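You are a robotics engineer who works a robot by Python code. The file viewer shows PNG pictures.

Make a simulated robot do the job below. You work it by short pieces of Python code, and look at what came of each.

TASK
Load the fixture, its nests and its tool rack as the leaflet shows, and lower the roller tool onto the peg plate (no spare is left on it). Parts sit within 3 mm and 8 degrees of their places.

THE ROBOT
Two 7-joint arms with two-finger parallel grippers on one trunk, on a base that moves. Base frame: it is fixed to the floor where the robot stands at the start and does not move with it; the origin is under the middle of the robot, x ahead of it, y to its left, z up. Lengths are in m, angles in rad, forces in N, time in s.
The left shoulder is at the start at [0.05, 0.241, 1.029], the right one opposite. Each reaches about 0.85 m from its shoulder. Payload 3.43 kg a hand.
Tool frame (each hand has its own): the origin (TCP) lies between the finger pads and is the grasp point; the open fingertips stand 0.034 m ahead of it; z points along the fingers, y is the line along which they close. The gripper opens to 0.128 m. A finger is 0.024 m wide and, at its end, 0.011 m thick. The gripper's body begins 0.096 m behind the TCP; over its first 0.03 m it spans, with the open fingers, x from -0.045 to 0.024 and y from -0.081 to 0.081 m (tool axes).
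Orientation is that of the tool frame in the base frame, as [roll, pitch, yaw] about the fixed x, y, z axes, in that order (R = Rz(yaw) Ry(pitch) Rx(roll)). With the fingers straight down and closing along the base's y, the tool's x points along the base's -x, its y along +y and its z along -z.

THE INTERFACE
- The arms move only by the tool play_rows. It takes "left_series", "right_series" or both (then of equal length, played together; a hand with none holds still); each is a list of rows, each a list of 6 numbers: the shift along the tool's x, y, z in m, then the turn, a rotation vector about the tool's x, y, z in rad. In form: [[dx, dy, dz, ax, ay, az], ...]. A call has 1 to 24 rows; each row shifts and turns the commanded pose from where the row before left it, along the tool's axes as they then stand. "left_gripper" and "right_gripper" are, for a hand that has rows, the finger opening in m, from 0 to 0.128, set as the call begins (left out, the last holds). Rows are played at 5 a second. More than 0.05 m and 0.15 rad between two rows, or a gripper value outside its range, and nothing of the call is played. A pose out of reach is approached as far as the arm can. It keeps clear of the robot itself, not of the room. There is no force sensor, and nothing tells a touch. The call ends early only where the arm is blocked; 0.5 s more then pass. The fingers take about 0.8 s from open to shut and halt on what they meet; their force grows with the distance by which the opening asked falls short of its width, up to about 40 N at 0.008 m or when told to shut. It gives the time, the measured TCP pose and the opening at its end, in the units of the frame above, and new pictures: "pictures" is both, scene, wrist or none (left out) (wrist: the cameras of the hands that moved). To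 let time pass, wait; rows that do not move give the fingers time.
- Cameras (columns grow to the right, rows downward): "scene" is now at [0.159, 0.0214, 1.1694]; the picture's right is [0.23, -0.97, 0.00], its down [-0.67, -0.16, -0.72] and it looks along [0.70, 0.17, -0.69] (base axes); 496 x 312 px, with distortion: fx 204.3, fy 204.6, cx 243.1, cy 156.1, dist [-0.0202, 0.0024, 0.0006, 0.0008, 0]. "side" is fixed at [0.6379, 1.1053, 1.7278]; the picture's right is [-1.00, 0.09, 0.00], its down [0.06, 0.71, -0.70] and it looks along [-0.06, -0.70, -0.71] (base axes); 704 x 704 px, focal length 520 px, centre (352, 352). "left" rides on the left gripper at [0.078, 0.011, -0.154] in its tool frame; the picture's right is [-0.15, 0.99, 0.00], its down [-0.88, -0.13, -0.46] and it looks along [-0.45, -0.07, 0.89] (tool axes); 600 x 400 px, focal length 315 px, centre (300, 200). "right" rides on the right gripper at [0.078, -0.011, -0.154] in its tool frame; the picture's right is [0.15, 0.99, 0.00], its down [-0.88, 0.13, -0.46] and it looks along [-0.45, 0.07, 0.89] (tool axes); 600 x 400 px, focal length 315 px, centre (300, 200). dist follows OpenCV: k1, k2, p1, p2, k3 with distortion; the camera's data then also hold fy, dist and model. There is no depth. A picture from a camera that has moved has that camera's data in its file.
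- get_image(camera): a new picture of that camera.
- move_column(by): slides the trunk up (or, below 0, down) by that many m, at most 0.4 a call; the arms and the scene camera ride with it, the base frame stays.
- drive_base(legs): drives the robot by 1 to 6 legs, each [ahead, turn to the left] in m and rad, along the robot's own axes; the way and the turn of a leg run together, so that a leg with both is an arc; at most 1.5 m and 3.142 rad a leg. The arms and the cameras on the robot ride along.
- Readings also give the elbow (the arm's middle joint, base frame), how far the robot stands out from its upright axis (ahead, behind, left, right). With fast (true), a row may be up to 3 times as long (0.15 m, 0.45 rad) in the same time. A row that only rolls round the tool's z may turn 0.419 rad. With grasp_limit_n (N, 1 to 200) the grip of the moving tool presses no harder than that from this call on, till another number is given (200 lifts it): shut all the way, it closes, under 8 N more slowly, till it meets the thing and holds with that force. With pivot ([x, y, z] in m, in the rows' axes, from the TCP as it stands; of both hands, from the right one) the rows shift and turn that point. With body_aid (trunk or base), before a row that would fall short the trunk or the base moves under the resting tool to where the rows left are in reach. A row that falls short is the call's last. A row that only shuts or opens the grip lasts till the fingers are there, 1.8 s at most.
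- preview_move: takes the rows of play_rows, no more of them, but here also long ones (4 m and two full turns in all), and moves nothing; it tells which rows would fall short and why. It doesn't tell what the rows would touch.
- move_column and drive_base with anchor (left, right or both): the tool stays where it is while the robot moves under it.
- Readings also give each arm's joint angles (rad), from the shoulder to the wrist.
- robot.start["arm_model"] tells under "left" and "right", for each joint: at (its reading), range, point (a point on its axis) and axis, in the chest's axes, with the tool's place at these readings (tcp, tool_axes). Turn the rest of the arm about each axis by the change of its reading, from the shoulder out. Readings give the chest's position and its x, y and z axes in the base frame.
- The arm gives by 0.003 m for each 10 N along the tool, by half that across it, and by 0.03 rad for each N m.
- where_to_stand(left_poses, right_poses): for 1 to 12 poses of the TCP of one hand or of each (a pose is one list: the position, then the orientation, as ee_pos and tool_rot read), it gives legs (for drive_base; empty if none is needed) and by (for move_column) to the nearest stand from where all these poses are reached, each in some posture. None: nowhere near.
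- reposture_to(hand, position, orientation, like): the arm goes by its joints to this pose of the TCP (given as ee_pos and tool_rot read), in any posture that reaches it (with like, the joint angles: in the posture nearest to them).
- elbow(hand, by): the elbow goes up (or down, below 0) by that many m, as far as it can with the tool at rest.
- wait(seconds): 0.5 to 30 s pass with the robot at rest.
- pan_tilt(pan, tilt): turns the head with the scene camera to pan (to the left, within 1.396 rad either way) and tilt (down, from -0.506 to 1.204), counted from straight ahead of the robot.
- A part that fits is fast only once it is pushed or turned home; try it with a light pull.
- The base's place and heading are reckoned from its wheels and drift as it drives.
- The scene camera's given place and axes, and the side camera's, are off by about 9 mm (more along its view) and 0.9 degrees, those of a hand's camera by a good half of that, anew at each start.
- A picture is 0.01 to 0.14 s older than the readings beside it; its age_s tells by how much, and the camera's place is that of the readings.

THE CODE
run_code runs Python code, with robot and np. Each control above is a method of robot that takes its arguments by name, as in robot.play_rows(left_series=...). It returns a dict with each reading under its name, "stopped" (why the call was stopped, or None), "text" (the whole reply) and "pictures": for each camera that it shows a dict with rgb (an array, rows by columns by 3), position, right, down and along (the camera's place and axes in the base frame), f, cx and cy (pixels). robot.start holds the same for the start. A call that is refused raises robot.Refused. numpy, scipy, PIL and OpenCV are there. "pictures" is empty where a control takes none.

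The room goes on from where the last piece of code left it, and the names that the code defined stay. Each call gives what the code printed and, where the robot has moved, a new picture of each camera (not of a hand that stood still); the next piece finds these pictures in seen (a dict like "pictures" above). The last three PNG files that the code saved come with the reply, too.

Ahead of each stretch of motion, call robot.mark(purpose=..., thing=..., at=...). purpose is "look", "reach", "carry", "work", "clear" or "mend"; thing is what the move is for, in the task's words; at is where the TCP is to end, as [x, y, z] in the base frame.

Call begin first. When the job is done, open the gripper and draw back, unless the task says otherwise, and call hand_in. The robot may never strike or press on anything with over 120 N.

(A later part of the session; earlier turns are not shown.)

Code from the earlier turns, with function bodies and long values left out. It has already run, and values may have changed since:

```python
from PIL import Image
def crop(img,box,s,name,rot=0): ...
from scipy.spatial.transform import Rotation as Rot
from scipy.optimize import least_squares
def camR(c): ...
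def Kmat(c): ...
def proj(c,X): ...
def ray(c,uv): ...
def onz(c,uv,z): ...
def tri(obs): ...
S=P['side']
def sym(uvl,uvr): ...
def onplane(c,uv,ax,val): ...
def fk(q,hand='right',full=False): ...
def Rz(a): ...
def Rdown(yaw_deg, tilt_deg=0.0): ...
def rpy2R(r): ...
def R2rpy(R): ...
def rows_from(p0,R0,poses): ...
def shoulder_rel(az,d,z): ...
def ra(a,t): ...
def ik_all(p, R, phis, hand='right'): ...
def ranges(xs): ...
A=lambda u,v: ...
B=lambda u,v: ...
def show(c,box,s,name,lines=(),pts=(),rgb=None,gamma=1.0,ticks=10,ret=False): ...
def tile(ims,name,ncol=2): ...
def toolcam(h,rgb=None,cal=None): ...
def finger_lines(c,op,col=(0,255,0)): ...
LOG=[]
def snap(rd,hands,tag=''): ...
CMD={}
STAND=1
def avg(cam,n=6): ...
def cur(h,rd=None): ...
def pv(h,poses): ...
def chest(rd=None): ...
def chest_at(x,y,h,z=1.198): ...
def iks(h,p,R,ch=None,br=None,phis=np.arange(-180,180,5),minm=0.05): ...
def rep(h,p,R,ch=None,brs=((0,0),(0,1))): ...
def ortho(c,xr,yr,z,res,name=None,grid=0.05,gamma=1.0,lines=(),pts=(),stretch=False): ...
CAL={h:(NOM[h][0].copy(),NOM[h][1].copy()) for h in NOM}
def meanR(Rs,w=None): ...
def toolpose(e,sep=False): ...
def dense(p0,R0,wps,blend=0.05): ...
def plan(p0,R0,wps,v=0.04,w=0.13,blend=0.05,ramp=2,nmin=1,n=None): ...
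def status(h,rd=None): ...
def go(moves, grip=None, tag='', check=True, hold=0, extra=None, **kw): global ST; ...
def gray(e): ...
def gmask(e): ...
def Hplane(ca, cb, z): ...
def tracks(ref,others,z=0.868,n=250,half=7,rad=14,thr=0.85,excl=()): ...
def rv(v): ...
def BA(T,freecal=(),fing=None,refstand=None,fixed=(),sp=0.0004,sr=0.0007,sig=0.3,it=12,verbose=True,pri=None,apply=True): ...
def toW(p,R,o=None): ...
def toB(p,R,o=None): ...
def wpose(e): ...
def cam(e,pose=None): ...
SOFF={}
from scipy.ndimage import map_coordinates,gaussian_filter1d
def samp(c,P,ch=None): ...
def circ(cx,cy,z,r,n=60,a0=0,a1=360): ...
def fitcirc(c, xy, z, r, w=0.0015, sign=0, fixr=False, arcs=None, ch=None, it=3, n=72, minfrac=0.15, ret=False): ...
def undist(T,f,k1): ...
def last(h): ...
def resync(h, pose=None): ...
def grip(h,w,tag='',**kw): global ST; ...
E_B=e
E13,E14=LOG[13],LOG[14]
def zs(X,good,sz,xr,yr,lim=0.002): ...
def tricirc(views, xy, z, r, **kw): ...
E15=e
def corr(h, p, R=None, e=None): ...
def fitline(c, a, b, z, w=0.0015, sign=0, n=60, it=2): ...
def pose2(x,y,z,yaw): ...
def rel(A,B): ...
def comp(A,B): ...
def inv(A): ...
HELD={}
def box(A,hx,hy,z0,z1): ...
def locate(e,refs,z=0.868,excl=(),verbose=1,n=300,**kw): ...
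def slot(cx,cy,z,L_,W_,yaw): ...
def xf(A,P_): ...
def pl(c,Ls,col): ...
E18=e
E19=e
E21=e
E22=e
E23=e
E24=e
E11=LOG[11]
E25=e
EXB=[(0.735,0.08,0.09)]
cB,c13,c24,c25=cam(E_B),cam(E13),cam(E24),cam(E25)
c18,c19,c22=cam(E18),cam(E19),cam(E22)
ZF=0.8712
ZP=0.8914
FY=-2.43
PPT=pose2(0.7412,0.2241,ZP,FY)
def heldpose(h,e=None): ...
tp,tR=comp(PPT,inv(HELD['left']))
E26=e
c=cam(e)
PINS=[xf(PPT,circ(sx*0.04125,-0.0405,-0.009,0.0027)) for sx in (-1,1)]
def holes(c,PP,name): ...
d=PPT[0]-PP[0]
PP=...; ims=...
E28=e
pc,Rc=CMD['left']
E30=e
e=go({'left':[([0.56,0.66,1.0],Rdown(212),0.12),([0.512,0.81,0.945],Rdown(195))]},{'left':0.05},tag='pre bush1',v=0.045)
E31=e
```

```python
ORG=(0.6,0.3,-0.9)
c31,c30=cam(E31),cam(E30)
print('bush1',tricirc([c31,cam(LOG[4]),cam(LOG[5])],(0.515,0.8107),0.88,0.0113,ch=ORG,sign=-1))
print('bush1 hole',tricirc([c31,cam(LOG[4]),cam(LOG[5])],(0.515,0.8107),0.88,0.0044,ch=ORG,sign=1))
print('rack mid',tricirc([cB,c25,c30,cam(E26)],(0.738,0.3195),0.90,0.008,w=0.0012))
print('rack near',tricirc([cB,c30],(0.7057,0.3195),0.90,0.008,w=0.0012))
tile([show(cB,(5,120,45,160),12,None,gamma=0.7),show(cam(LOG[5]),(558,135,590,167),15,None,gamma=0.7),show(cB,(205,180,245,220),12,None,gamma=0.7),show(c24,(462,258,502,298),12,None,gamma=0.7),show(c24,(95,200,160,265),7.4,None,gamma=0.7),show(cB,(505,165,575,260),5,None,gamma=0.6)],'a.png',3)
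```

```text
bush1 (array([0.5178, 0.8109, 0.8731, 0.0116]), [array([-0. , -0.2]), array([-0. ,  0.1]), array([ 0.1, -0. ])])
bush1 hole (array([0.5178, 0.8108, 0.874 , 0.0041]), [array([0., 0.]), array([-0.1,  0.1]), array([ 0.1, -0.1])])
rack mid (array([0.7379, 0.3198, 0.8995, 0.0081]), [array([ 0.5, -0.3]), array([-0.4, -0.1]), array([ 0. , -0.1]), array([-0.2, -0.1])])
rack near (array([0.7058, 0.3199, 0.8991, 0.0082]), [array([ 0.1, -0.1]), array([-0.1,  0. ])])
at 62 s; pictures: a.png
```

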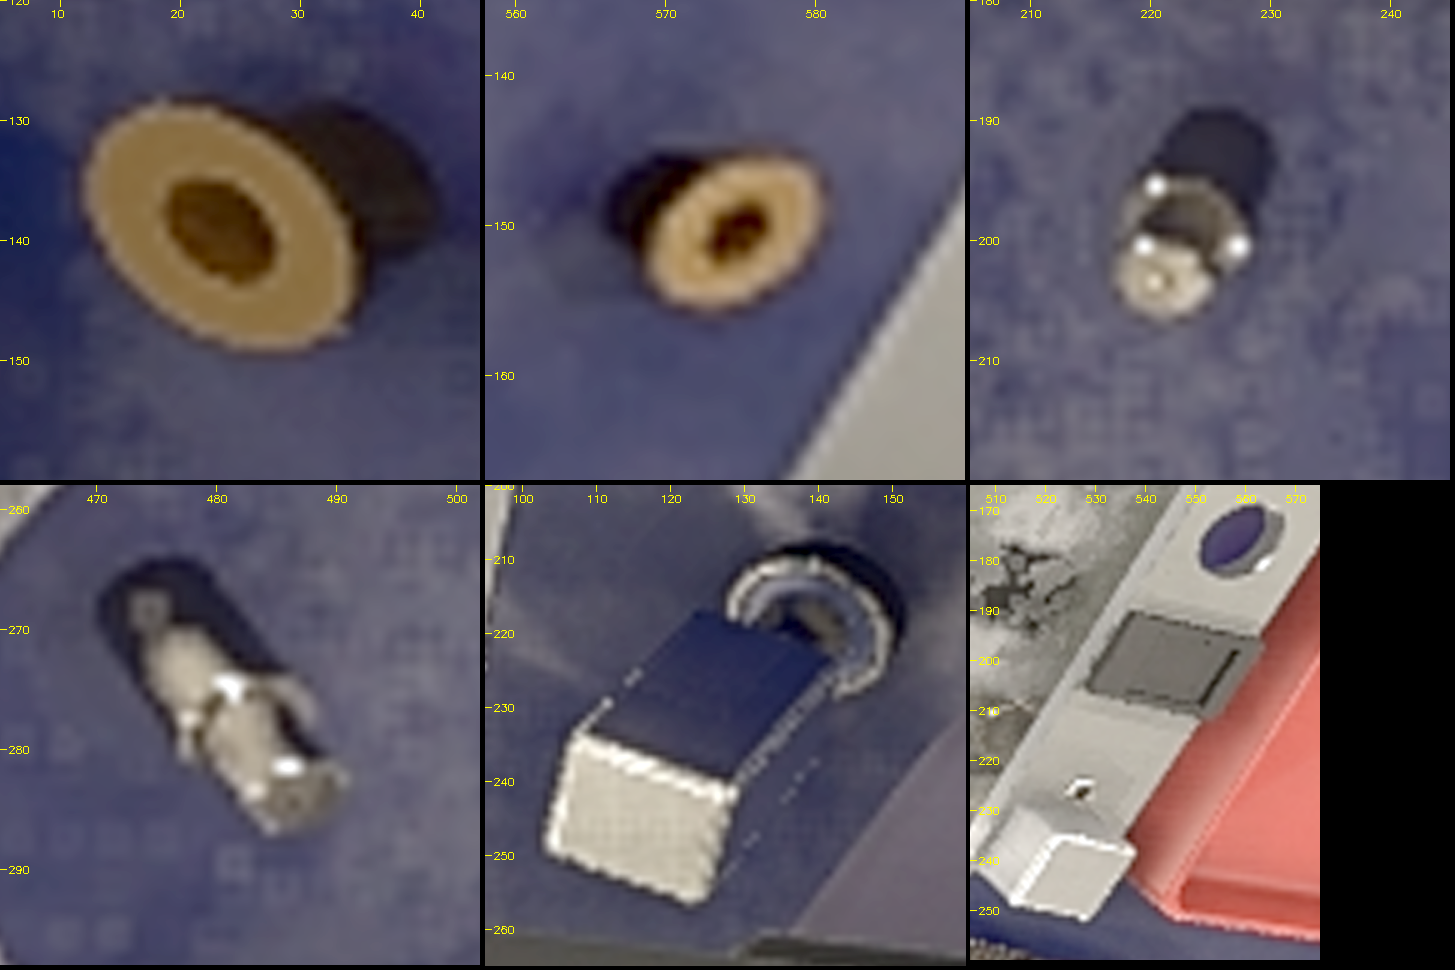

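```python
f=fitcirc(cB,(0.806,-0.238),0.876,0.0115,ch=ORG,sign=-1,w=0.004,it=5);print(f)
def enh(c,g=0.5,lo=10,hi=110):
    d=dict(c);d['rgb']=(255*np.clip((np.asarray(c['rgb'],float)-lo)/(hi-lo),0,1)**g).astype(np.uint8);return d
ims=[]
for zt in (0.874,0.878):
    f=fitcirc(cB,onz(cB,(23.3,139),zt),zt,0.0115,ch=ORG,sign=-1,w=0.002);print(zt,f)
    ims.append(show(enh(cB,0.8),(8,122,46,156),14,None,pl(cB,[circ(f[0],f[1],zt,f[2]),circ(f[0],f[1],zt-0.003,f[2])],(255,0,0))+pl(cB,[circ(f[0],f[1],0.858,0.0078)],(0,255,0))))
ims.append(show(enh(cB,0.8),(8,122,46,156),14,None))
tile(ims,'a.png',3)
for E_ in (E14,E15,E18,E19,E22,E24): print(E_['id'],proj(cam(E_),[0.806,-0.238,0.876]))
print('bush2 with head+side',tri([(cB,(23.3,139)),(S,(257,234.3))]))
```

```text
[ 0.8099 -0.2412  0.0112  0.0001]
0.874 [ 0.8108 -0.2429  0.0112  0.0001]
0.878 [ 0.809  -0.2396  0.0111  0.0001]
14 [635.9083 125.2607]
15 [741.9853  84.2376]
18 [333.0563 396.2483]
19 [338.6317 407.1386]
22 [337.7109 411.9639]
24 [360.0411 379.6391]
bush2 with head+side (array([ 0.8058, -0.2369,  0.8792]), [array([ 1.4, -2. ]), array([-0.7, -0.5])])
at 62 s; pictures: a.png
```

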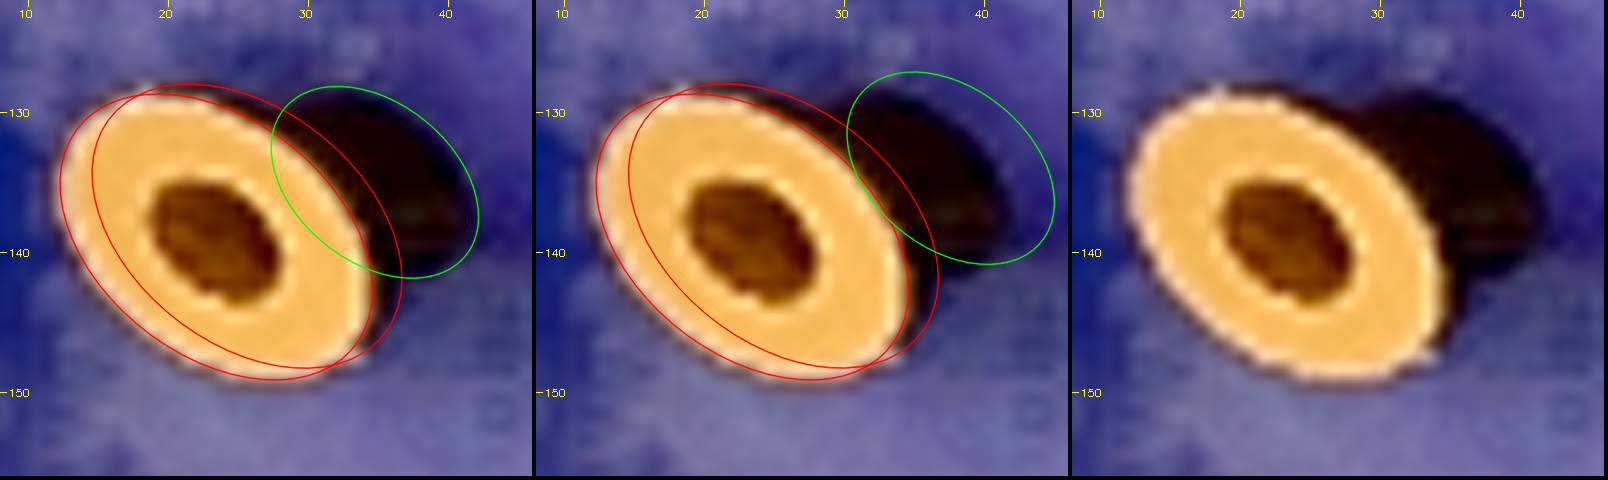

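```python
def intool(e,P_): 
    A=wpose(e);return (np.asarray(P_)-A[0])@A[1]
e=go({'left':[corr('left',[0.5174,0.8109,0.9035],Rdown(195))]},{'left':0.038},tag='at bush1',v=0.015);E32=e
f=fitcirc(cam(e),(0.5174,0.8109),0.875,0.0113,ch=ORG,sign=-1,w=0.003);q=intool(e,[f[0],f[1],0.875]);print(f,'in tool',q)
if abs(q[1])<0.0015 and abs(q[0])<0.004:
    e=grip('left',0.0,'grip bush1',grasp_limit_n=20);E33=e
    f=fitcirc(cam(e),f[:2],0.875,0.0113,ch=ORG,sign=-1,w=0.002);q=intool(e,[f[0],f[1],0.875]);print(f,'in tool',q)
tile([show(cam(x),(250,130,340,220),6,None) for x in (E32,e)],'a.png')
```

```text
left t=63.7 pos [0.5208 0.8081 0.9041] err mm [ 0.4 -0.  -0.7] mrad [ 4.6 -0.4 -0.7] open 0.0381 q [ 1.89  1.62 -2.05  1.54  1.56 -1.41  0.22] el [0.23 0.77 1.19] stop None
[0.5176 0.8103 0.0115 0.0001] in tool [0.0019 0.0021 0.0298]
at 64 s; pictures: scene, left, side, a.png
```

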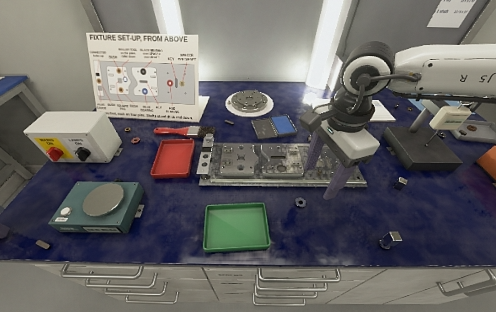

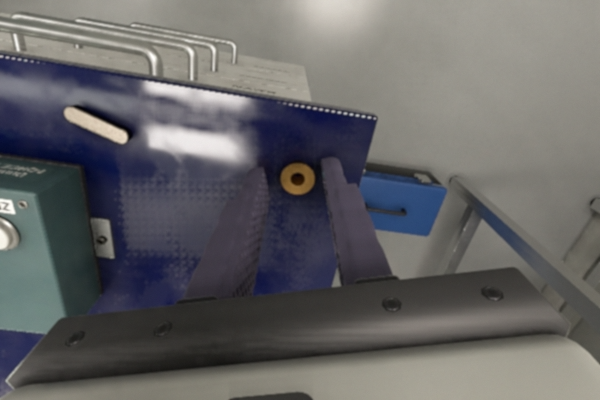

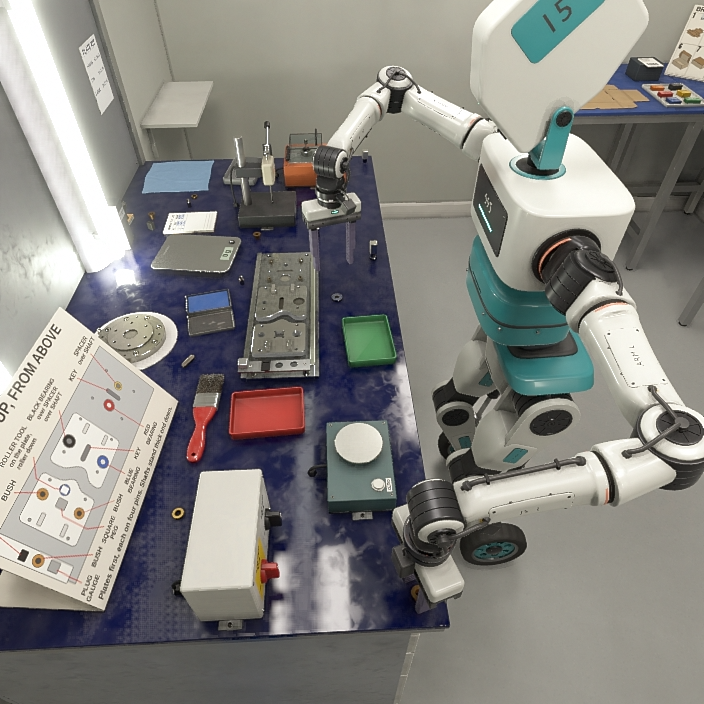

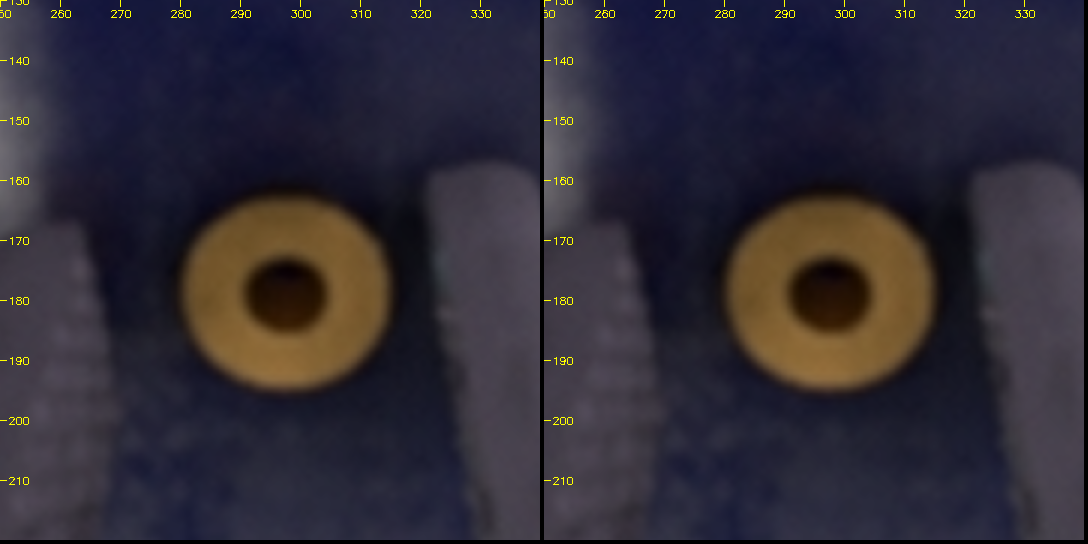

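```python
def errs(h,G,ids):
    o=[]
    for i in ids:
        pc,Rc=comp(G[i] if isinstance(G,dict) else G,LOG[i]['cmd']);p,R=toolpose(LOG[i])
        o.append(np.r_[p-pc,Rot.from_matrix(R@Rc.T).as_rotvec()]*1000)
    return np.array(o)
I3=(np.zeros(3),np.eye(3))
GL=comp(LOG[9]['cmd'],inv(toolpose(LOG[9])))
idl=[10,25,26,27,29,30,31,32]
print('left');print(np.round(np.c_[[6,7,9],errs('left',I3,[6,7,9])],1));print(np.round(np.c_[idl,errs('left',GL,idl)],1))
G1=comp(LOG[12]['cmd'],inv(toolpose(LOG[12])));G2=comp(G1,comp(LOG[14]['cmd'],inv(toolpose(LOG[14]))))
idr=[12,13,14,15,16,18,21,24];GG={12:I3,13:G1,14:G1};GG.update({i:G2 for i in idr[3:]})
print('right');print(np.round(np.c_[idr,errs('right',GG,idr)],1))
def Gof(x): 
    R=rv(x[3:]);c0=np.array([0.6,0,0.95]);return (x[:3]+c0-R@c0,R)
o=least_squares(lambda x:(errs('right',{i:comp(Gof(x),GG[i]) for i in idr},idr)/[1,1,1,3,3,3]).ravel(),np.zeros(6),x_scale=1e-3)
print(o.x*1000);GR=comp(Gof(o.x),G2);print(np.round(np.c_[idr,errs('right',{i:comp(Gof(o.x),GG[i]) for i in idr},idr)],1))
```

```text
left
[[ 6.   0.2 -0.1 -0.9  0.7 -1.6 -0.3]
 [ 7.   1.3  0.  -0.1 -2.4  4.3 -3. ]
 [ 9.   1.4 -1.2  0.7 -2.  -2.1  2.7]]
[[10.   1.3  0.3  1.4 -1.9 -2.9 -2.6]
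 [25.  -0.4  0.8  0.6  4.1 -1.2  0.2]
 [26.  -1.3  0.4  0.4 -0.6  0.5  1.5]
 [27.  -0.4  0.4  0.6 -1.   0.4  4.7]
 [29.  -1.7 -0.6  1.9  0.6 -2.1 -0.5]
 [30.  -0.4  1.5 -0.3 -0.8 -0.6  1.6]
 [31.  -1.3  0.7 -1.3  0.4 -3.8 -2.7]
 [32.   1.4 -1.6  0.1  2.4 -2.4  1.2]]
right
[[12.  -0.3 -0.8  1.3 -3.5  1.9 -3. ]
 [13.  -0.6  0.5  3.8  1.1 -1.  -2.2]
 [14.   1.2 -0.5  0.6  4.6 -0.9  1.3]
 [15.   1.2  0.2  2.2 -0.7  0.6 -3.2]
 [16.   0.3  0.   0.6  1.8  0.9  2.4]
 [18.   2.5 -4.3  0.5 -3.1  0.1  5.5]
 [21.  -0.4 -2.2 -0.4 -3.2  0.4 -2.9]
 [24.   0.5 -3.3 -0.2 -1.2 -3.1  0.8]]
[ 0.5931 -1.2906  0.9674 -0.8377 -0.3534 -0.3739]
[[12.  -0.9  0.5  0.4 -2.7  2.3 -2.6]
 [13.  -1.1  1.8  2.7  2.  -0.7 -1.8]
 [14.   0.7  0.7 -0.6  5.4 -0.5  1.7]
 [15.   0.7  1.4  1.   0.1  1.  -2.8]
 [16.  -0.2  1.3 -0.6  2.6  1.3  2.7]
 [18.   1.9 -2.9 -0.4 -2.3  0.5  5.9]
 [21.  -1.  -0.8 -1.3 -2.3  0.8 -2.5]
 [24.  -0.1 -2.  -1.2 -0.4 -2.8  1.2]]
at 64 s; pictures: none, as the robot has not moved
```

```python
CMD['left']=comp(GL,CMD['left']);CMD['right']=comp(GR,CMD['right'])
def nudge(h,d,yaw=0.,tag='',grip_=None,v=0.004,hold=0,**kw):
    # d in world axes
    pc,Rc=CMD[h];o=SOFF.get(STAND,np.zeros(3))
    return go({h:[(pc+Rz(-o[2])@np.array(d,float),Rz(np.radians(yaw))@Rc)]},grip_ and {h:grip_},tag=tag,v=v,hold=hold,check=False,**kw)
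A_=wpose(E32)
e=nudge('left',A_[1]@[0.001,0.0018,0.0012],tag='centred bush1')
f=fitcirc(cam(e),(0.5174,0.8109),0.875,0.0113,ch=ORG,sign=-1,w=0.003);q=intool(e,[f[0],f[1],0.875]);print(f,'in tool',q)
e=grip('left',0.0,'grip bush1',grasp_limit_n=20);E_g=e
f=fitcirc(cam(e),f[:2],0.875,0.0113,ch=ORG,sign=-1,w=0.002);q=intool(e,[f[0],f[1],0.875]);print(f,'in tool',q,fitcirc(cam(e),f[:2],0.875,0.0042,ch=ORG,sign=1))
tile([show(cam(x),(250,130,340,220),6,None) for x in (LOG[-2],e)],'a.png')
```

```text
left t=64.3 pos [0.518  0.8104 0.9042] err mm [ 0.8 -1.4 -0. ] mrad [ 2.  -1.9  0.8] open 0.0381 q [ 1.89  1.62 -2.05  1.54  1.56 -1.41  0.22] el [0.22 0.77 1.19] stop None
[0.5172 0.8108 0.0115 0.0001] in tool [0.001  0.0003 0.0286]
left t=65.7 pos [0.5179 0.8105 0.9041] err mm [ 0.8 -1.4 -0.1] mrad [ 1.7 -0.9  0.8] open 0.0208 q [ 1.89  1.62 -2.05  1.54  1.56 -1.41  0.22] el [0.22 0.77 1.19] stop None
[0.5173 0.8104 0.0113 0.0002] in tool [ 0.0009 -0.0001  0.0285] [0.5175 0.8104 0.0046 0.0002]
at 66 s; pictures: scene, left, side, a.png
```

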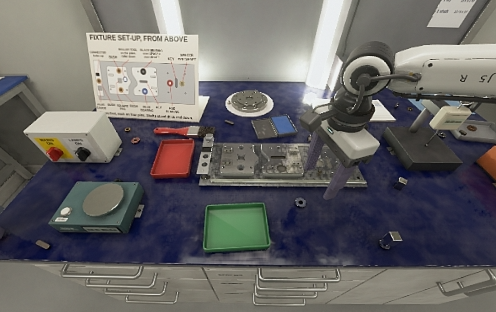

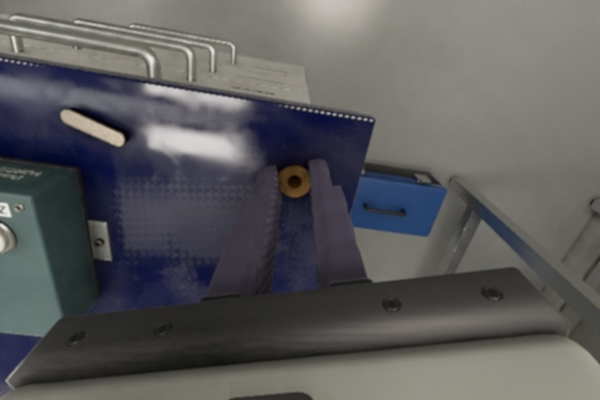

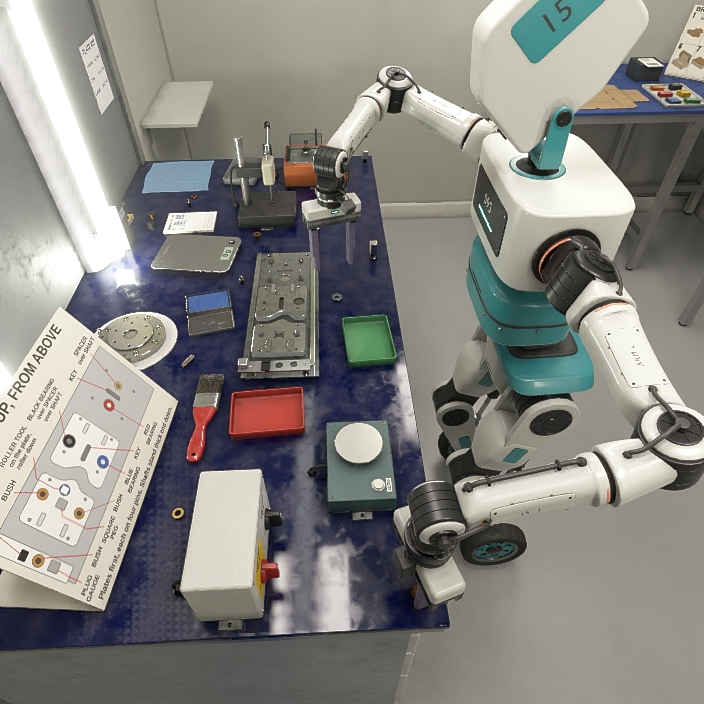

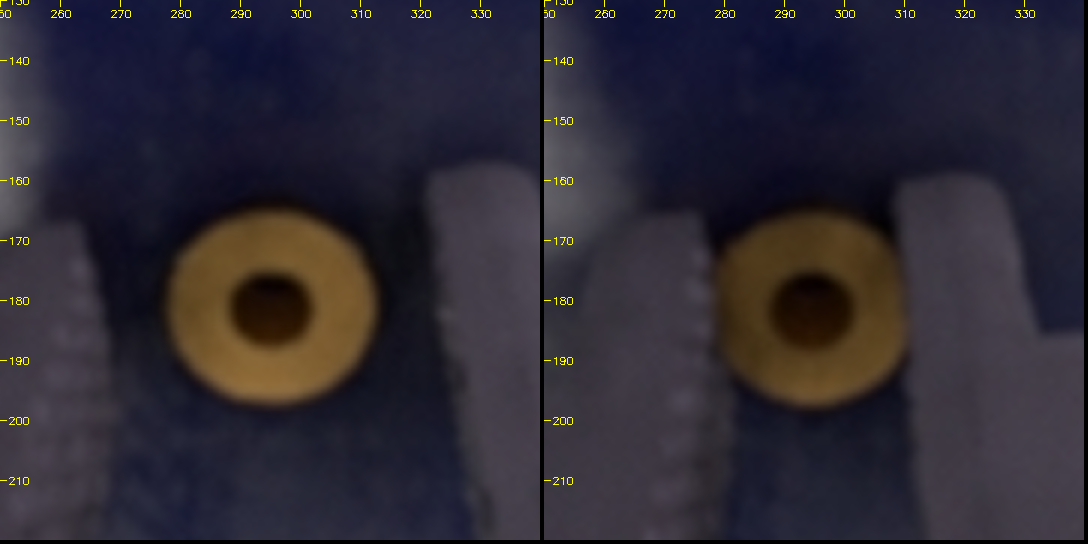

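```python
c21=cam(E21)
BLU=(-1,0,1.2)
for r_,kw in [(0.0139,dict(w=0.001)),(0.0122,dict(w=0.0008,ch=BLU,sign=-1)),(0.0078,dict(w=0.0008,ch=BLU,sign=1)),(0.0057,dict(w=0.0008,sign=1))]:
    print(tricirc([c24,c18,c22],(0.5925,0.0637),0.867,r_,**kw))
tile([ortho(c_,(0.572,0.616),(0.042,0.086),0.867,0.0001,grid=0.005,gamma=0.7) for c_ in (c24,c18,c22)],'a.png',3)
print('key1',[onz(c_,u,0.866) for c_,u in [(c31,(124,126.5)),(cam(E32),(96.5,125.3))]],tri([(c31,(124,126.5)),(cam(LOG[4]),(363.3,23.5)),(cam(LOG[5]),(519,133.5))]))
```

```text
(array([0.5936, 0.0605, 0.8667, 0.0134]), [array([-0. ,  0.1]), array([0.5, 0. ]), array([-0.5, -0.1])])
(array([0.5938, 0.0599, 0.8669, 0.0121]), [array([-0.2,  0.8]), array([ 0.5, -0.4]), array([-0.8, -0.6])])
(array([0.5934, 0.0608, 0.8669, 0.0076]), [array([-0.,  0.]), array([0.4, 0.2]), array([-0.4, -0.2])])
(array([0.5935, 0.0617, 0.867 , 0.0064]), [array([-0.2,  0.9]), array([ 0.3, -0.4]), array([-0.6, -0.7])])
key1 [array([0.4989, 0.6803, 0.866 ]), array([0.4996, 0.6796, 0.866 ])] (array([0.4993, 0.68  , 0.8646]), [array([0.7, 0. ]), array([-0.4, -0.3]), array([0.1, 0.3])])
at 66 s; pictures: a.png
```

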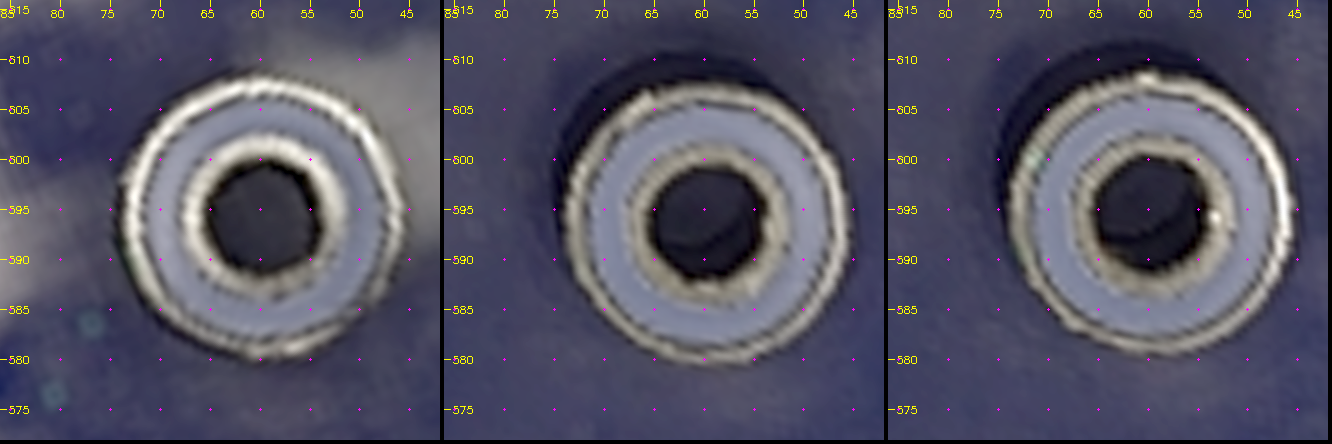

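```python
def tcam(e): return toolcam(e['hand'],e['rgb'],CAL)
def sethold(h,e,P_,yaw=0.):
    HELD[h]=rel(wpose(e),pose2(P_[0],P_[1],P_[2],yaw))
def toolfor(h,P_,R):
    # tool pose with orientation R that puts the held part's origin at P_
    return np.array(P_,float)-R@HELD[h][0],R
def keepR(h,yaw):
    # tool orientation that keeps the held part level, with the tool turned to about this yaw
    R=HELD[h][1].T;a=np.arctan2(R[1,0],R[0,0]);return Rz(np.radians(yaw)-a)@R
def refit(h,e,r_,**kw):
    # re-measure the held round part in this picture (its height in the tool frame is kept)
    PP=comp(wpose(e),HELD[h]);f=fitcirc(cam(e),PP[0][:2],PP[0][2],r_,**kw)
    d=wpose(e)[1].T@np.r_[f[:2]-PP[0][:2],0];print('held refit r=%.2f shift in tool mm'%(f[2]*1000),np.round(d*1000,2));return np.r_[f[:2],PP[0][2]]
sethold('left',E_g,[0.5174,0.8104,0.8752])
ZR=0.8993
RMID=fitcirc(c30,(0.7379,0.3198),ZR,0.0081,w=0.0012);RNEAR=fitcirc(c30,(0.7058,0.3199),ZR,0.0081,w=0.0012);print(RMID,RNEAR)
R_=keepR('left',178)
tp,_=toolfor('left',[RMID[0],RMID[1],ZR+0.0152+0.010],R_)
robot.mark(purpose="carry",thing="bush, to the tool rack",at=[float(v) for v in tp-[0,0,0.019]])
p0,R0=CMD['left']
e=go({'left':[(p0+[0,0,0.095],R0,0.05),(tp+[-0.003,0.003,0.05],R_,0.04),(tp,R_)]},tag='bush1 over rack',v=0.045,ramp=3)
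e['held']=box(HELD['left'],0.014,0.014,-0.017,0.002);E35=e
c=cam(e);P_=refit('left',e,0.0113,ch=ORG,sign=-1);fn=fitcirc(c,RNEAR[:2],ZR,0.0081,w=0.002);print('bush',P_,'near hole',fn,'-> target',RMID[:2]+fn[:2]-RNEAR[:2])
show(c,(240,90,350,220),7,'a.png',pl(c,[circ(*fn[:2],ZR,0.0081),circ(*(RMID[:2]+fn[:2]-RNEAR[:2]),ZR,0.0081)],(0,255,0))+pl(c,[circ(*P_,0.0113),circ(P_[0],P_[1],P_[2]-0.0152,0.0076)],(255,0,0)))
```

```text
[0.738  0.32   0.0081 0.0001] [0.7057 0.3198 0.0081 0.0001]
left t=69.8 pos [0.7392 0.3198 0.952 ] err mm [-0.1 -0.5 -0.7] mrad [ 1.1 -1.7  0.3] open 0.0208 q [ 1.72  0.24 -1.91  1.05  1.85 -1.39  0.75] el [0.52 0.51 1.24] stop None
held refit r=11.15 shift in tool mm [-0.11  0.23  0.  ]
bush [0.7382 0.32   0.9238] near hole [0.705  0.3211 0.008  0.0001] -> target [0.7374 0.3212]
at 70 s; pictures: scene, left, side, a.png
```

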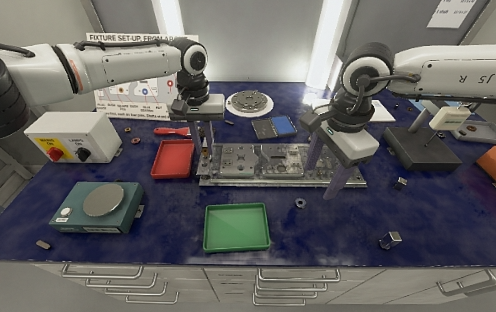

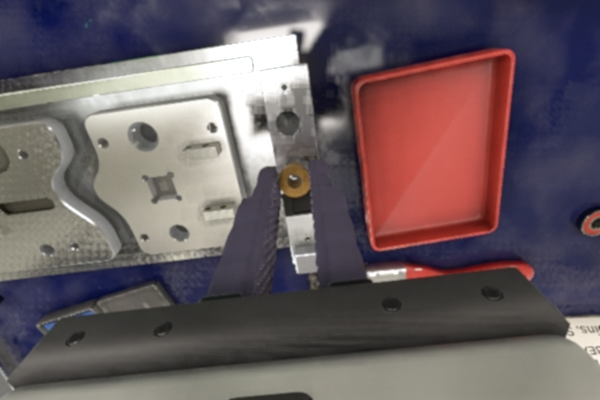

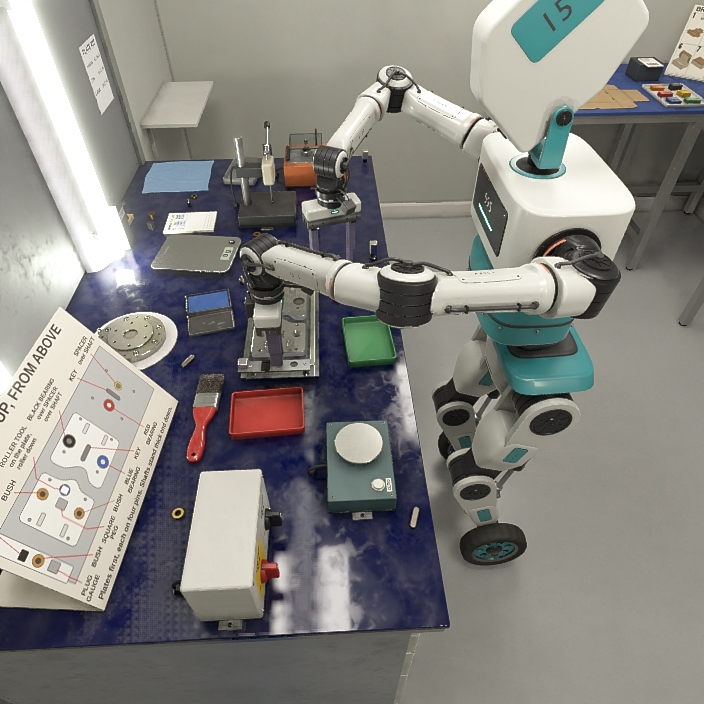

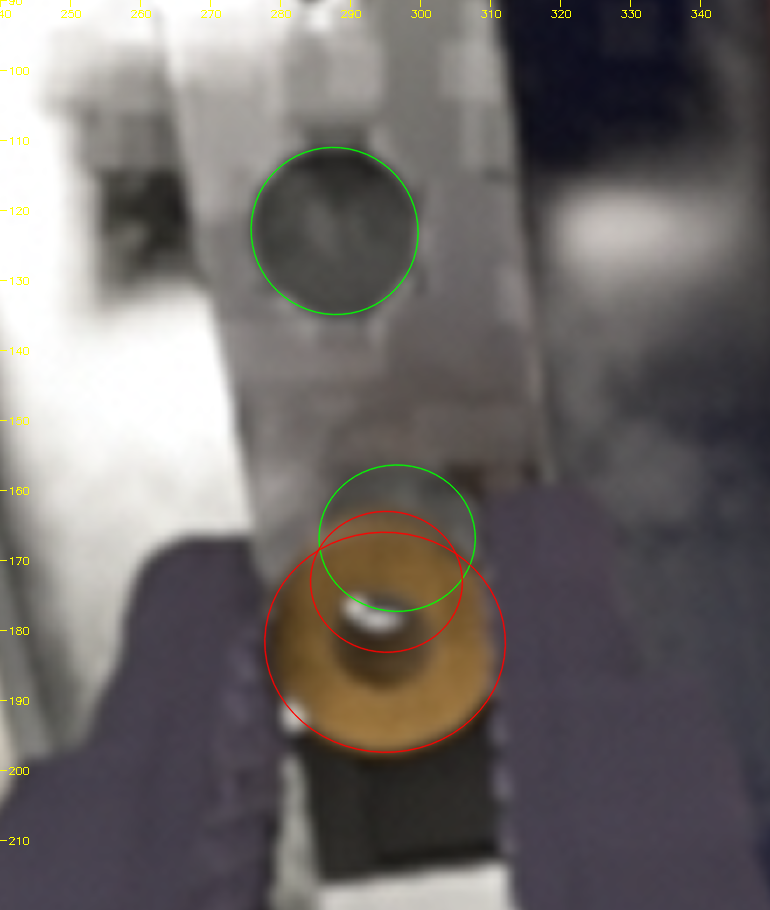

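```python
def servo(h,meas,gap_to=0.002,tol=0.00045,maxit=3,tag='',ytol=0.6):
    # meas(e) -> (lateral error xy, gap z[, yaw error deg]); fine moves until within tol
    for k in range(maxit+1):
        m=meas(last(h));d,gap=m[0],m[1];dy=m[2] if len(m)>2 else 0.
        print('  off mm',np.round(np.array(d)*1000,2),'gap %.1f'%(gap*1000),'yaw %.2f'%dy)
        if np.hypot(*d)<tol and abs(dy)<ytol and gap<gap_to+0.002: return True,np.array(d),gap
        if k==maxit or np.hypot(*d)>0.006: return False,np.array(d),gap
        nudge(h,[d[0],d[1],-max(gap-gap_to,0.0)],yaw=dy,tag=tag+' fine',hold=1)
def m_bush1(e):
    P_=refit('left',e,0.0113,ch=ORG,sign=-1,arcs=[(-60,60),(130,150),(210,230)],fixr=True) if 0 else comp(wpose(e),HELD['left'])[0]
    fn=fitcirc(cam(e),RNEAR[:2],ZR,0.0081,w=0.002)
    return RMID[:2]+fn[:2]-RNEAR[:2]-P_[:2],P_[2]-0.0152-ZR
ok,d,gap=servo('left',m_bush1,tag='bush1')
if ok:
    e=nudge('left',[d[0],d[1],-gap-0.008],tag='bush1 in',v=0.003);print(m_bush1(e))
e=last('left');c=cam(e);P_=comp(wpose(e),HELD['left'])[0]
show(c,(240,90,350,220),6,'a.png',pl(c,[circ(*P_,0.0113)],(255,0,0)))
```

```text
off mm [-0.68  1.43] gap 9.3 yaw 0.00
left t=70.8 pos [0.7396 0.3208 0.9461] err mm [ 0.5 -0.3 -0.1] mrad [ 0.8 -1.7  0.8] open 0.0208 q [ 1.71  0.25 -1.91  1.06  1.84 -1.38  0.75] el [0.52 0.52 1.23] stop None
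  off mm [ 0.13 -0.48] gap 2.4 yaw 0.00
left t=71.3 pos [0.7382 0.3196 0.9456] err mm [-0.5 -1.1  0.2] mrad [ 1.8 -1.4  0.8] open 0.0208 q [ 1.71  0.24 -1.91  1.06  1.84 -1.38  0.75] el [0.51 0.52 1.23] stop None
  off mm [0.14 0.39] gap 2.9 yaw 0.00
left t=72.8 pos [0.7372 0.3211 0.9361] err mm [-1.  -0.3  1.9] mrad [ 0.9 -6.3  2.7] open 0.0208 q [ 1.7   0.25 -1.91  1.07  1.82 -1.36  0.76] el [0.52 0.52 1.23] stop None
(array([ 0.0004, -0.0002]), np.float64(-0.006776929177095936))
at 73 s; pictures: scene, left, side, a.png
```

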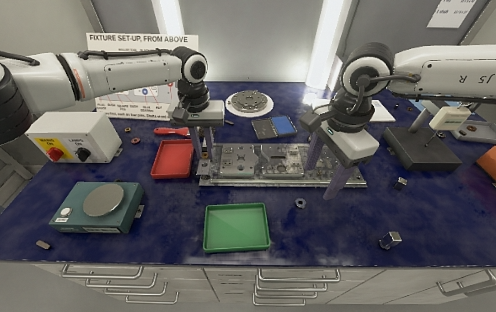

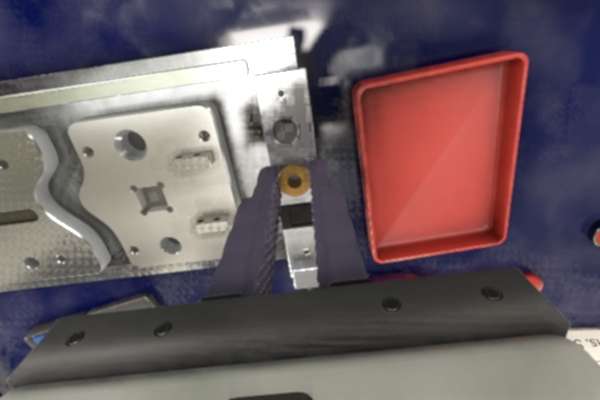

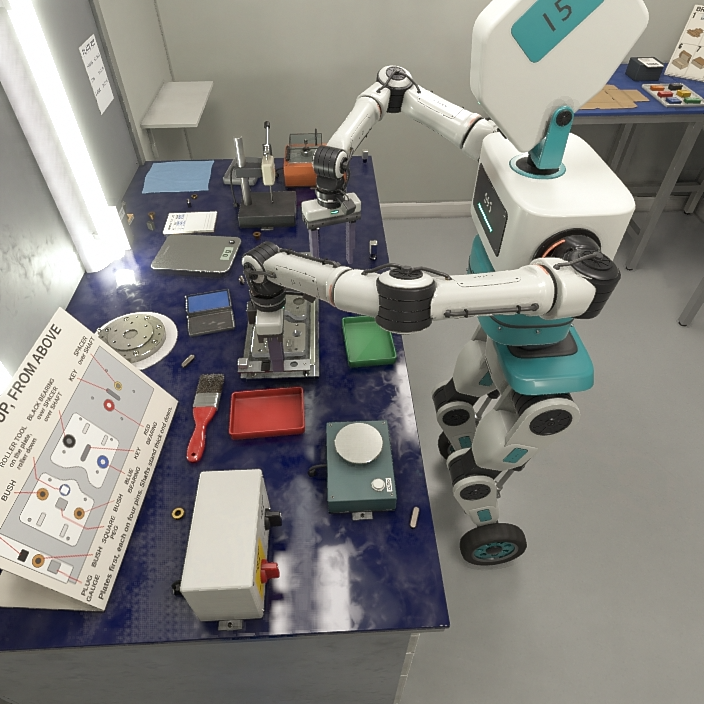

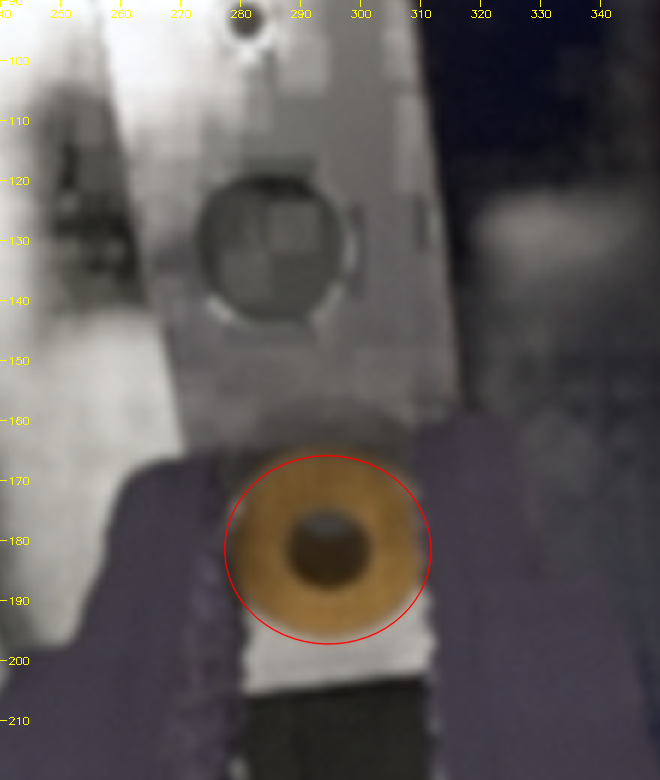

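```python
e=nudge('left',[0,0,-0.002],tag='bush1 deeper',v=0.003)
e=grip('left',0.034,'bush1 released')
c=cam(e);fn=fitcirc(c,RNEAR[:2],ZR,0.0081,w=0.002);tg=RMID[:2]+fn[:2]-RNEAR[:2]
for z in (0.9015,0.906): print(z,fitcirc(c,tg,z,0.0113,ch=ORG,sign=-1,w=0.002),tg)
show(c,(240,90,350,220),6,'a.png',pl(c,[circ(*tg,ZR+0.0023,0.0113)],(0,255,0)))
```

```text
left t=73.3 pos [0.7388 0.3204 0.9347] err mm [-0.4 -0.5  2.4] mrad [-1.3 -1.6  2.2] open 0.0208 q [ 1.69  0.25 -1.91  1.06  1.83 -1.36  0.75] el [0.52 0.51 1.23] stop None
left t=74.1 pos [0.7393 0.322  0.9355] err mm [-0.1  1.2  2.9] mrad [ 0.5 -1.3  2.1] open 0.0337 q [ 1.69  0.25 -1.91  1.06  1.83 -1.36  0.75] el [0.52 0.52 1.23] stop None
0.9015 [0.7376 0.3205 0.0108 0.0001] [0.7376 0.3204]
0.906 [0.7357 0.3209 0.0105 0.0001] [0.7376 0.3204]
at 74 s; pictures: scene, left, side, a.png
```

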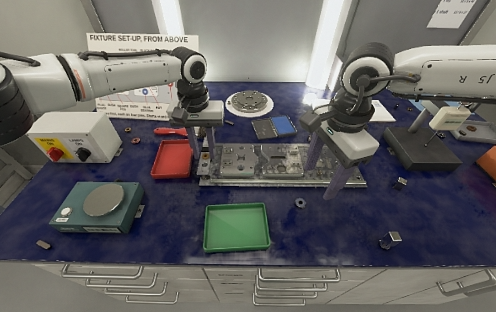

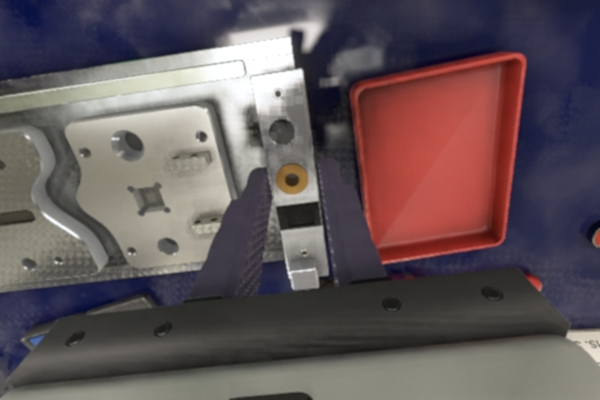

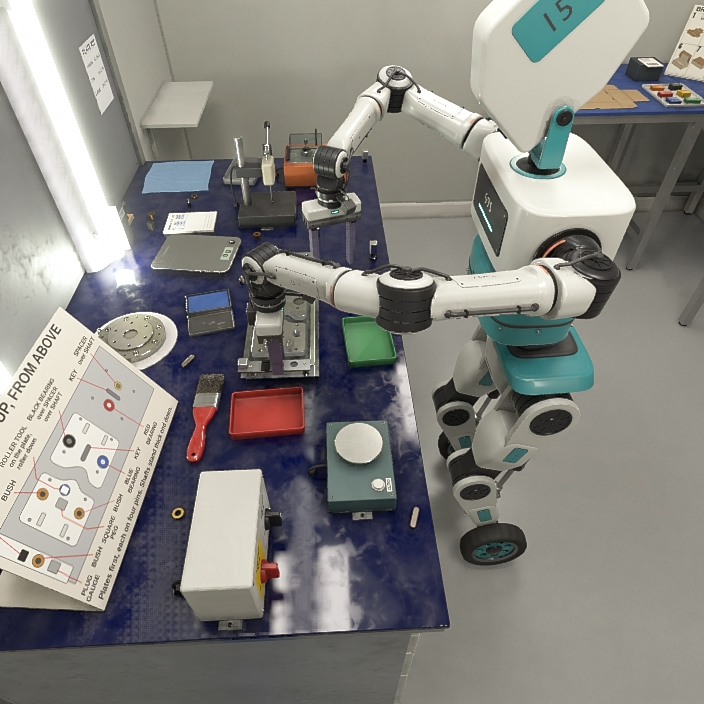

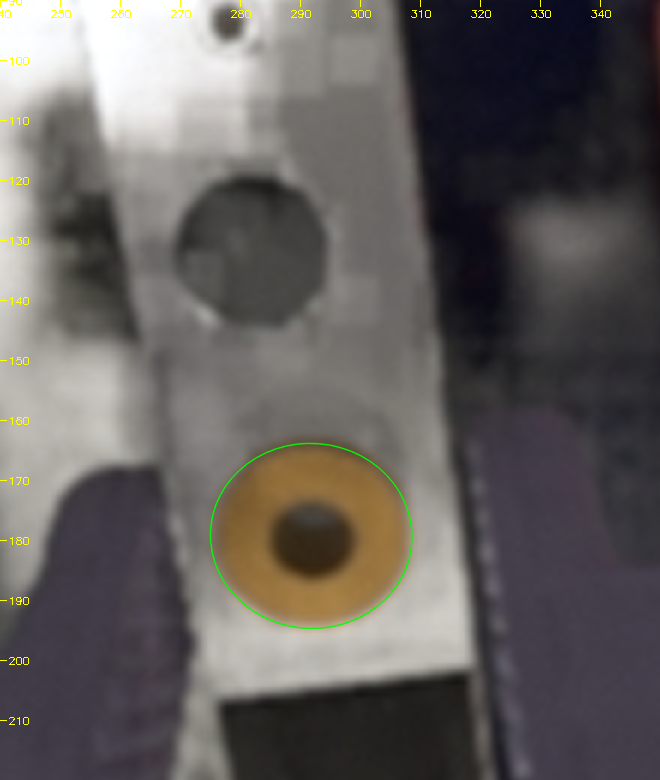

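```python
E_b1=e
def fitslot(c,x,y,z,yaw,L_,W_,w=0.0012,sign=0,ch=None,it=4,fix=False,use=None):
    p=np.array([x,y,np.radians(yaw),L_,W_])
    for k in range(it):
        s=np.linspace(-1,1,24)*(p[3]-p[4])/2;a=np.radians(np.linspace(-80,80,12));hw=p[4]/2;hl=(p[3]-p[4])/2
        Q=np.r_[np.c_[s,s*0+hw],np.c_[s,s*0-hw],np.c_[hl+hw*np.cos(a),hw*np.sin(a)],np.c_[-hl-hw*np.cos(a),hw*np.sin(a)]]
        N_=np.r_[np.tile([0,1.],(24,1)),np.tile([0,-1.],(24,1)),np.c_[np.cos(a),np.sin(a)],np.c_[-np.cos(a),np.sin(a)]]
        if use is not None: m=use(Q);Q=Q[m];N_=N_[m]
        M=Rz(p[2])[:2,:2];Q=Q@M.T+p[:2];N_=N_@M.T;d=np.linspace(-w,w,41)
        P_=Q[:,None]+d[None,:,None]*N_[:,None];P_=np.concatenate([P_,np.full(P_.shape[:2]+(1,),z)],-1)
        v=samp(c,P_,ch if ch is not None else ((.3,.5,.2) if sign else None));g=np.gradient(gaussian_filter1d(v,1.5,axis=1,mode='nearest'),axis=1)
        g=np.linalg.norm(g,axis=-1) if g.ndim==3 else (g*sign if sign else abs(g))
        pk=(g[:,1:-1]>=g[:,:-2])&(g[:,1:-1]>=g[:,2:]);gg=np.where(pk,g[:,1:-1],0)*np.exp(-.5*(d[1:-1]/w)**2)
        j=gg.argmax(1)+1;ok=gg.max(1)>0.1*np.percentile(gg.max(1),80);E_=(Q+d[j][:,None]*N_)[ok]
        def f(q):
            Ln,Wd=(L_,W_) if fix else q[3:]
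            u=(E_-q[:2])@Rz(q[2])[:2,:2];return (np.hypot(np.maximum(abs(u[:,0])-(Ln-Wd)/2,0),u[:,1])-Wd/2)*1000
        o=least_squares(f,p,loss='cauchy',f_scale=0.2,x_scale=[1e-3,1e-3,.05,1e-3,1e-3]);p=o.x
        if fix: p[3:]=L_,W_
    return np.array([p[0],p[1],np.degrees(p[2]),p[3],p[4],np.median(abs(o.fun))/1000])
robot.mark(purpose="reach",thing="key",at=[0.4993,0.68,0.896])
p0,R0=CMD['left']
e=go({'left':[(p0+[0,0,0.06],R0,0.03),([0.53,0.64,0.99],Rdown(240),0.05),([0.4993,0.68,0.93],Rdown(250))]},{'left':0.034},tag='pre key1',v=0.045,ramp=3);E_k1=e
c=cam(e)
k1=fitslot(c,0.4993,0.68,0.866,70,0.041,0.010,w=0.003,sign=-1);print('key1',k1,fitslot(cam(E32),*k1[:2],0.866,*k1[2:5],sign=-1))
print('key2',[fitslot(c_,0.942,0.263,0.866,54,0.041,0.010,w=0.003,sign=-1,it=6) for c_ in (c30,c25,cam(E28))])
print('plate slot',fitslot(cam(E23),0.7355,0.101,ZP,87.6,0.044,0.011),fitslot(c24,0.7355,0.101,ZP,87.6,0.044,0.011))
print('nest slot',fitslot(cB,0.728,-0.056,ZF,-2.4,0.044,0.011),fitslot(c13,0.728,-0.056,ZF,-2.4,0.044,0.011))
tile([ortho(c,(0.472,0.527),(0.652,0.707),0.866,0.00012,grid=0.005,gamma=0.7,lines=[(slot(*k1[:2],0,k1[3],k1[4],k1[2]),(255,0,0))]),ortho(cam(E32),(0.472,0.527),(0.652,0.707),0.866,0.00012,grid=0.005,gamma=0.7),ortho(c25,(0.915,0.97),(0.235,0.29),0.866,0.00012,grid=0.005,gamma=0.7)],'a.png',3)
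```

```text
left t=77.7 pos [0.503  0.672  0.9386] err mm [ 4.  -8.4  9.2] mrad [-17.7 -35.3 -13.3] open 0.0351 q [ 2.    1.67 -2.06  2.03  1.51 -1.5   1.61] el [0.21 0.77 1.18] stop None
key1 [ 0.4994  0.6812 68.802   0.0396  0.0104  0.0001] [ 0.4999  0.6795 69.272   0.0393  0.01    0.0001]
key2 [array([ 0.9419,  0.2639, 56.2985,  0.0425,  0.0169,  0.0002]), array([ 0.9375,  0.2636, 56.4725,  0.0393,  0.0115,  0.0004]), array([ 0.9387,  0.2625, 57.0507,  0.0477,  0.0076,  0.0003])]
plate slot [ 0.7351  0.1021 88.1382  0.0441  0.0111  0.0001] [ 0.7353  0.1018 87.5224  0.0452  0.0109  0.0001]
nest slot [ 0.7276 -0.0558 -2.1586  0.0442  0.0096  0.0002] [ 0.7285 -0.0562 -2.2081  0.0452  0.0099  0.0002]
at 78 s; pictures: scene, left, side, a.png
```

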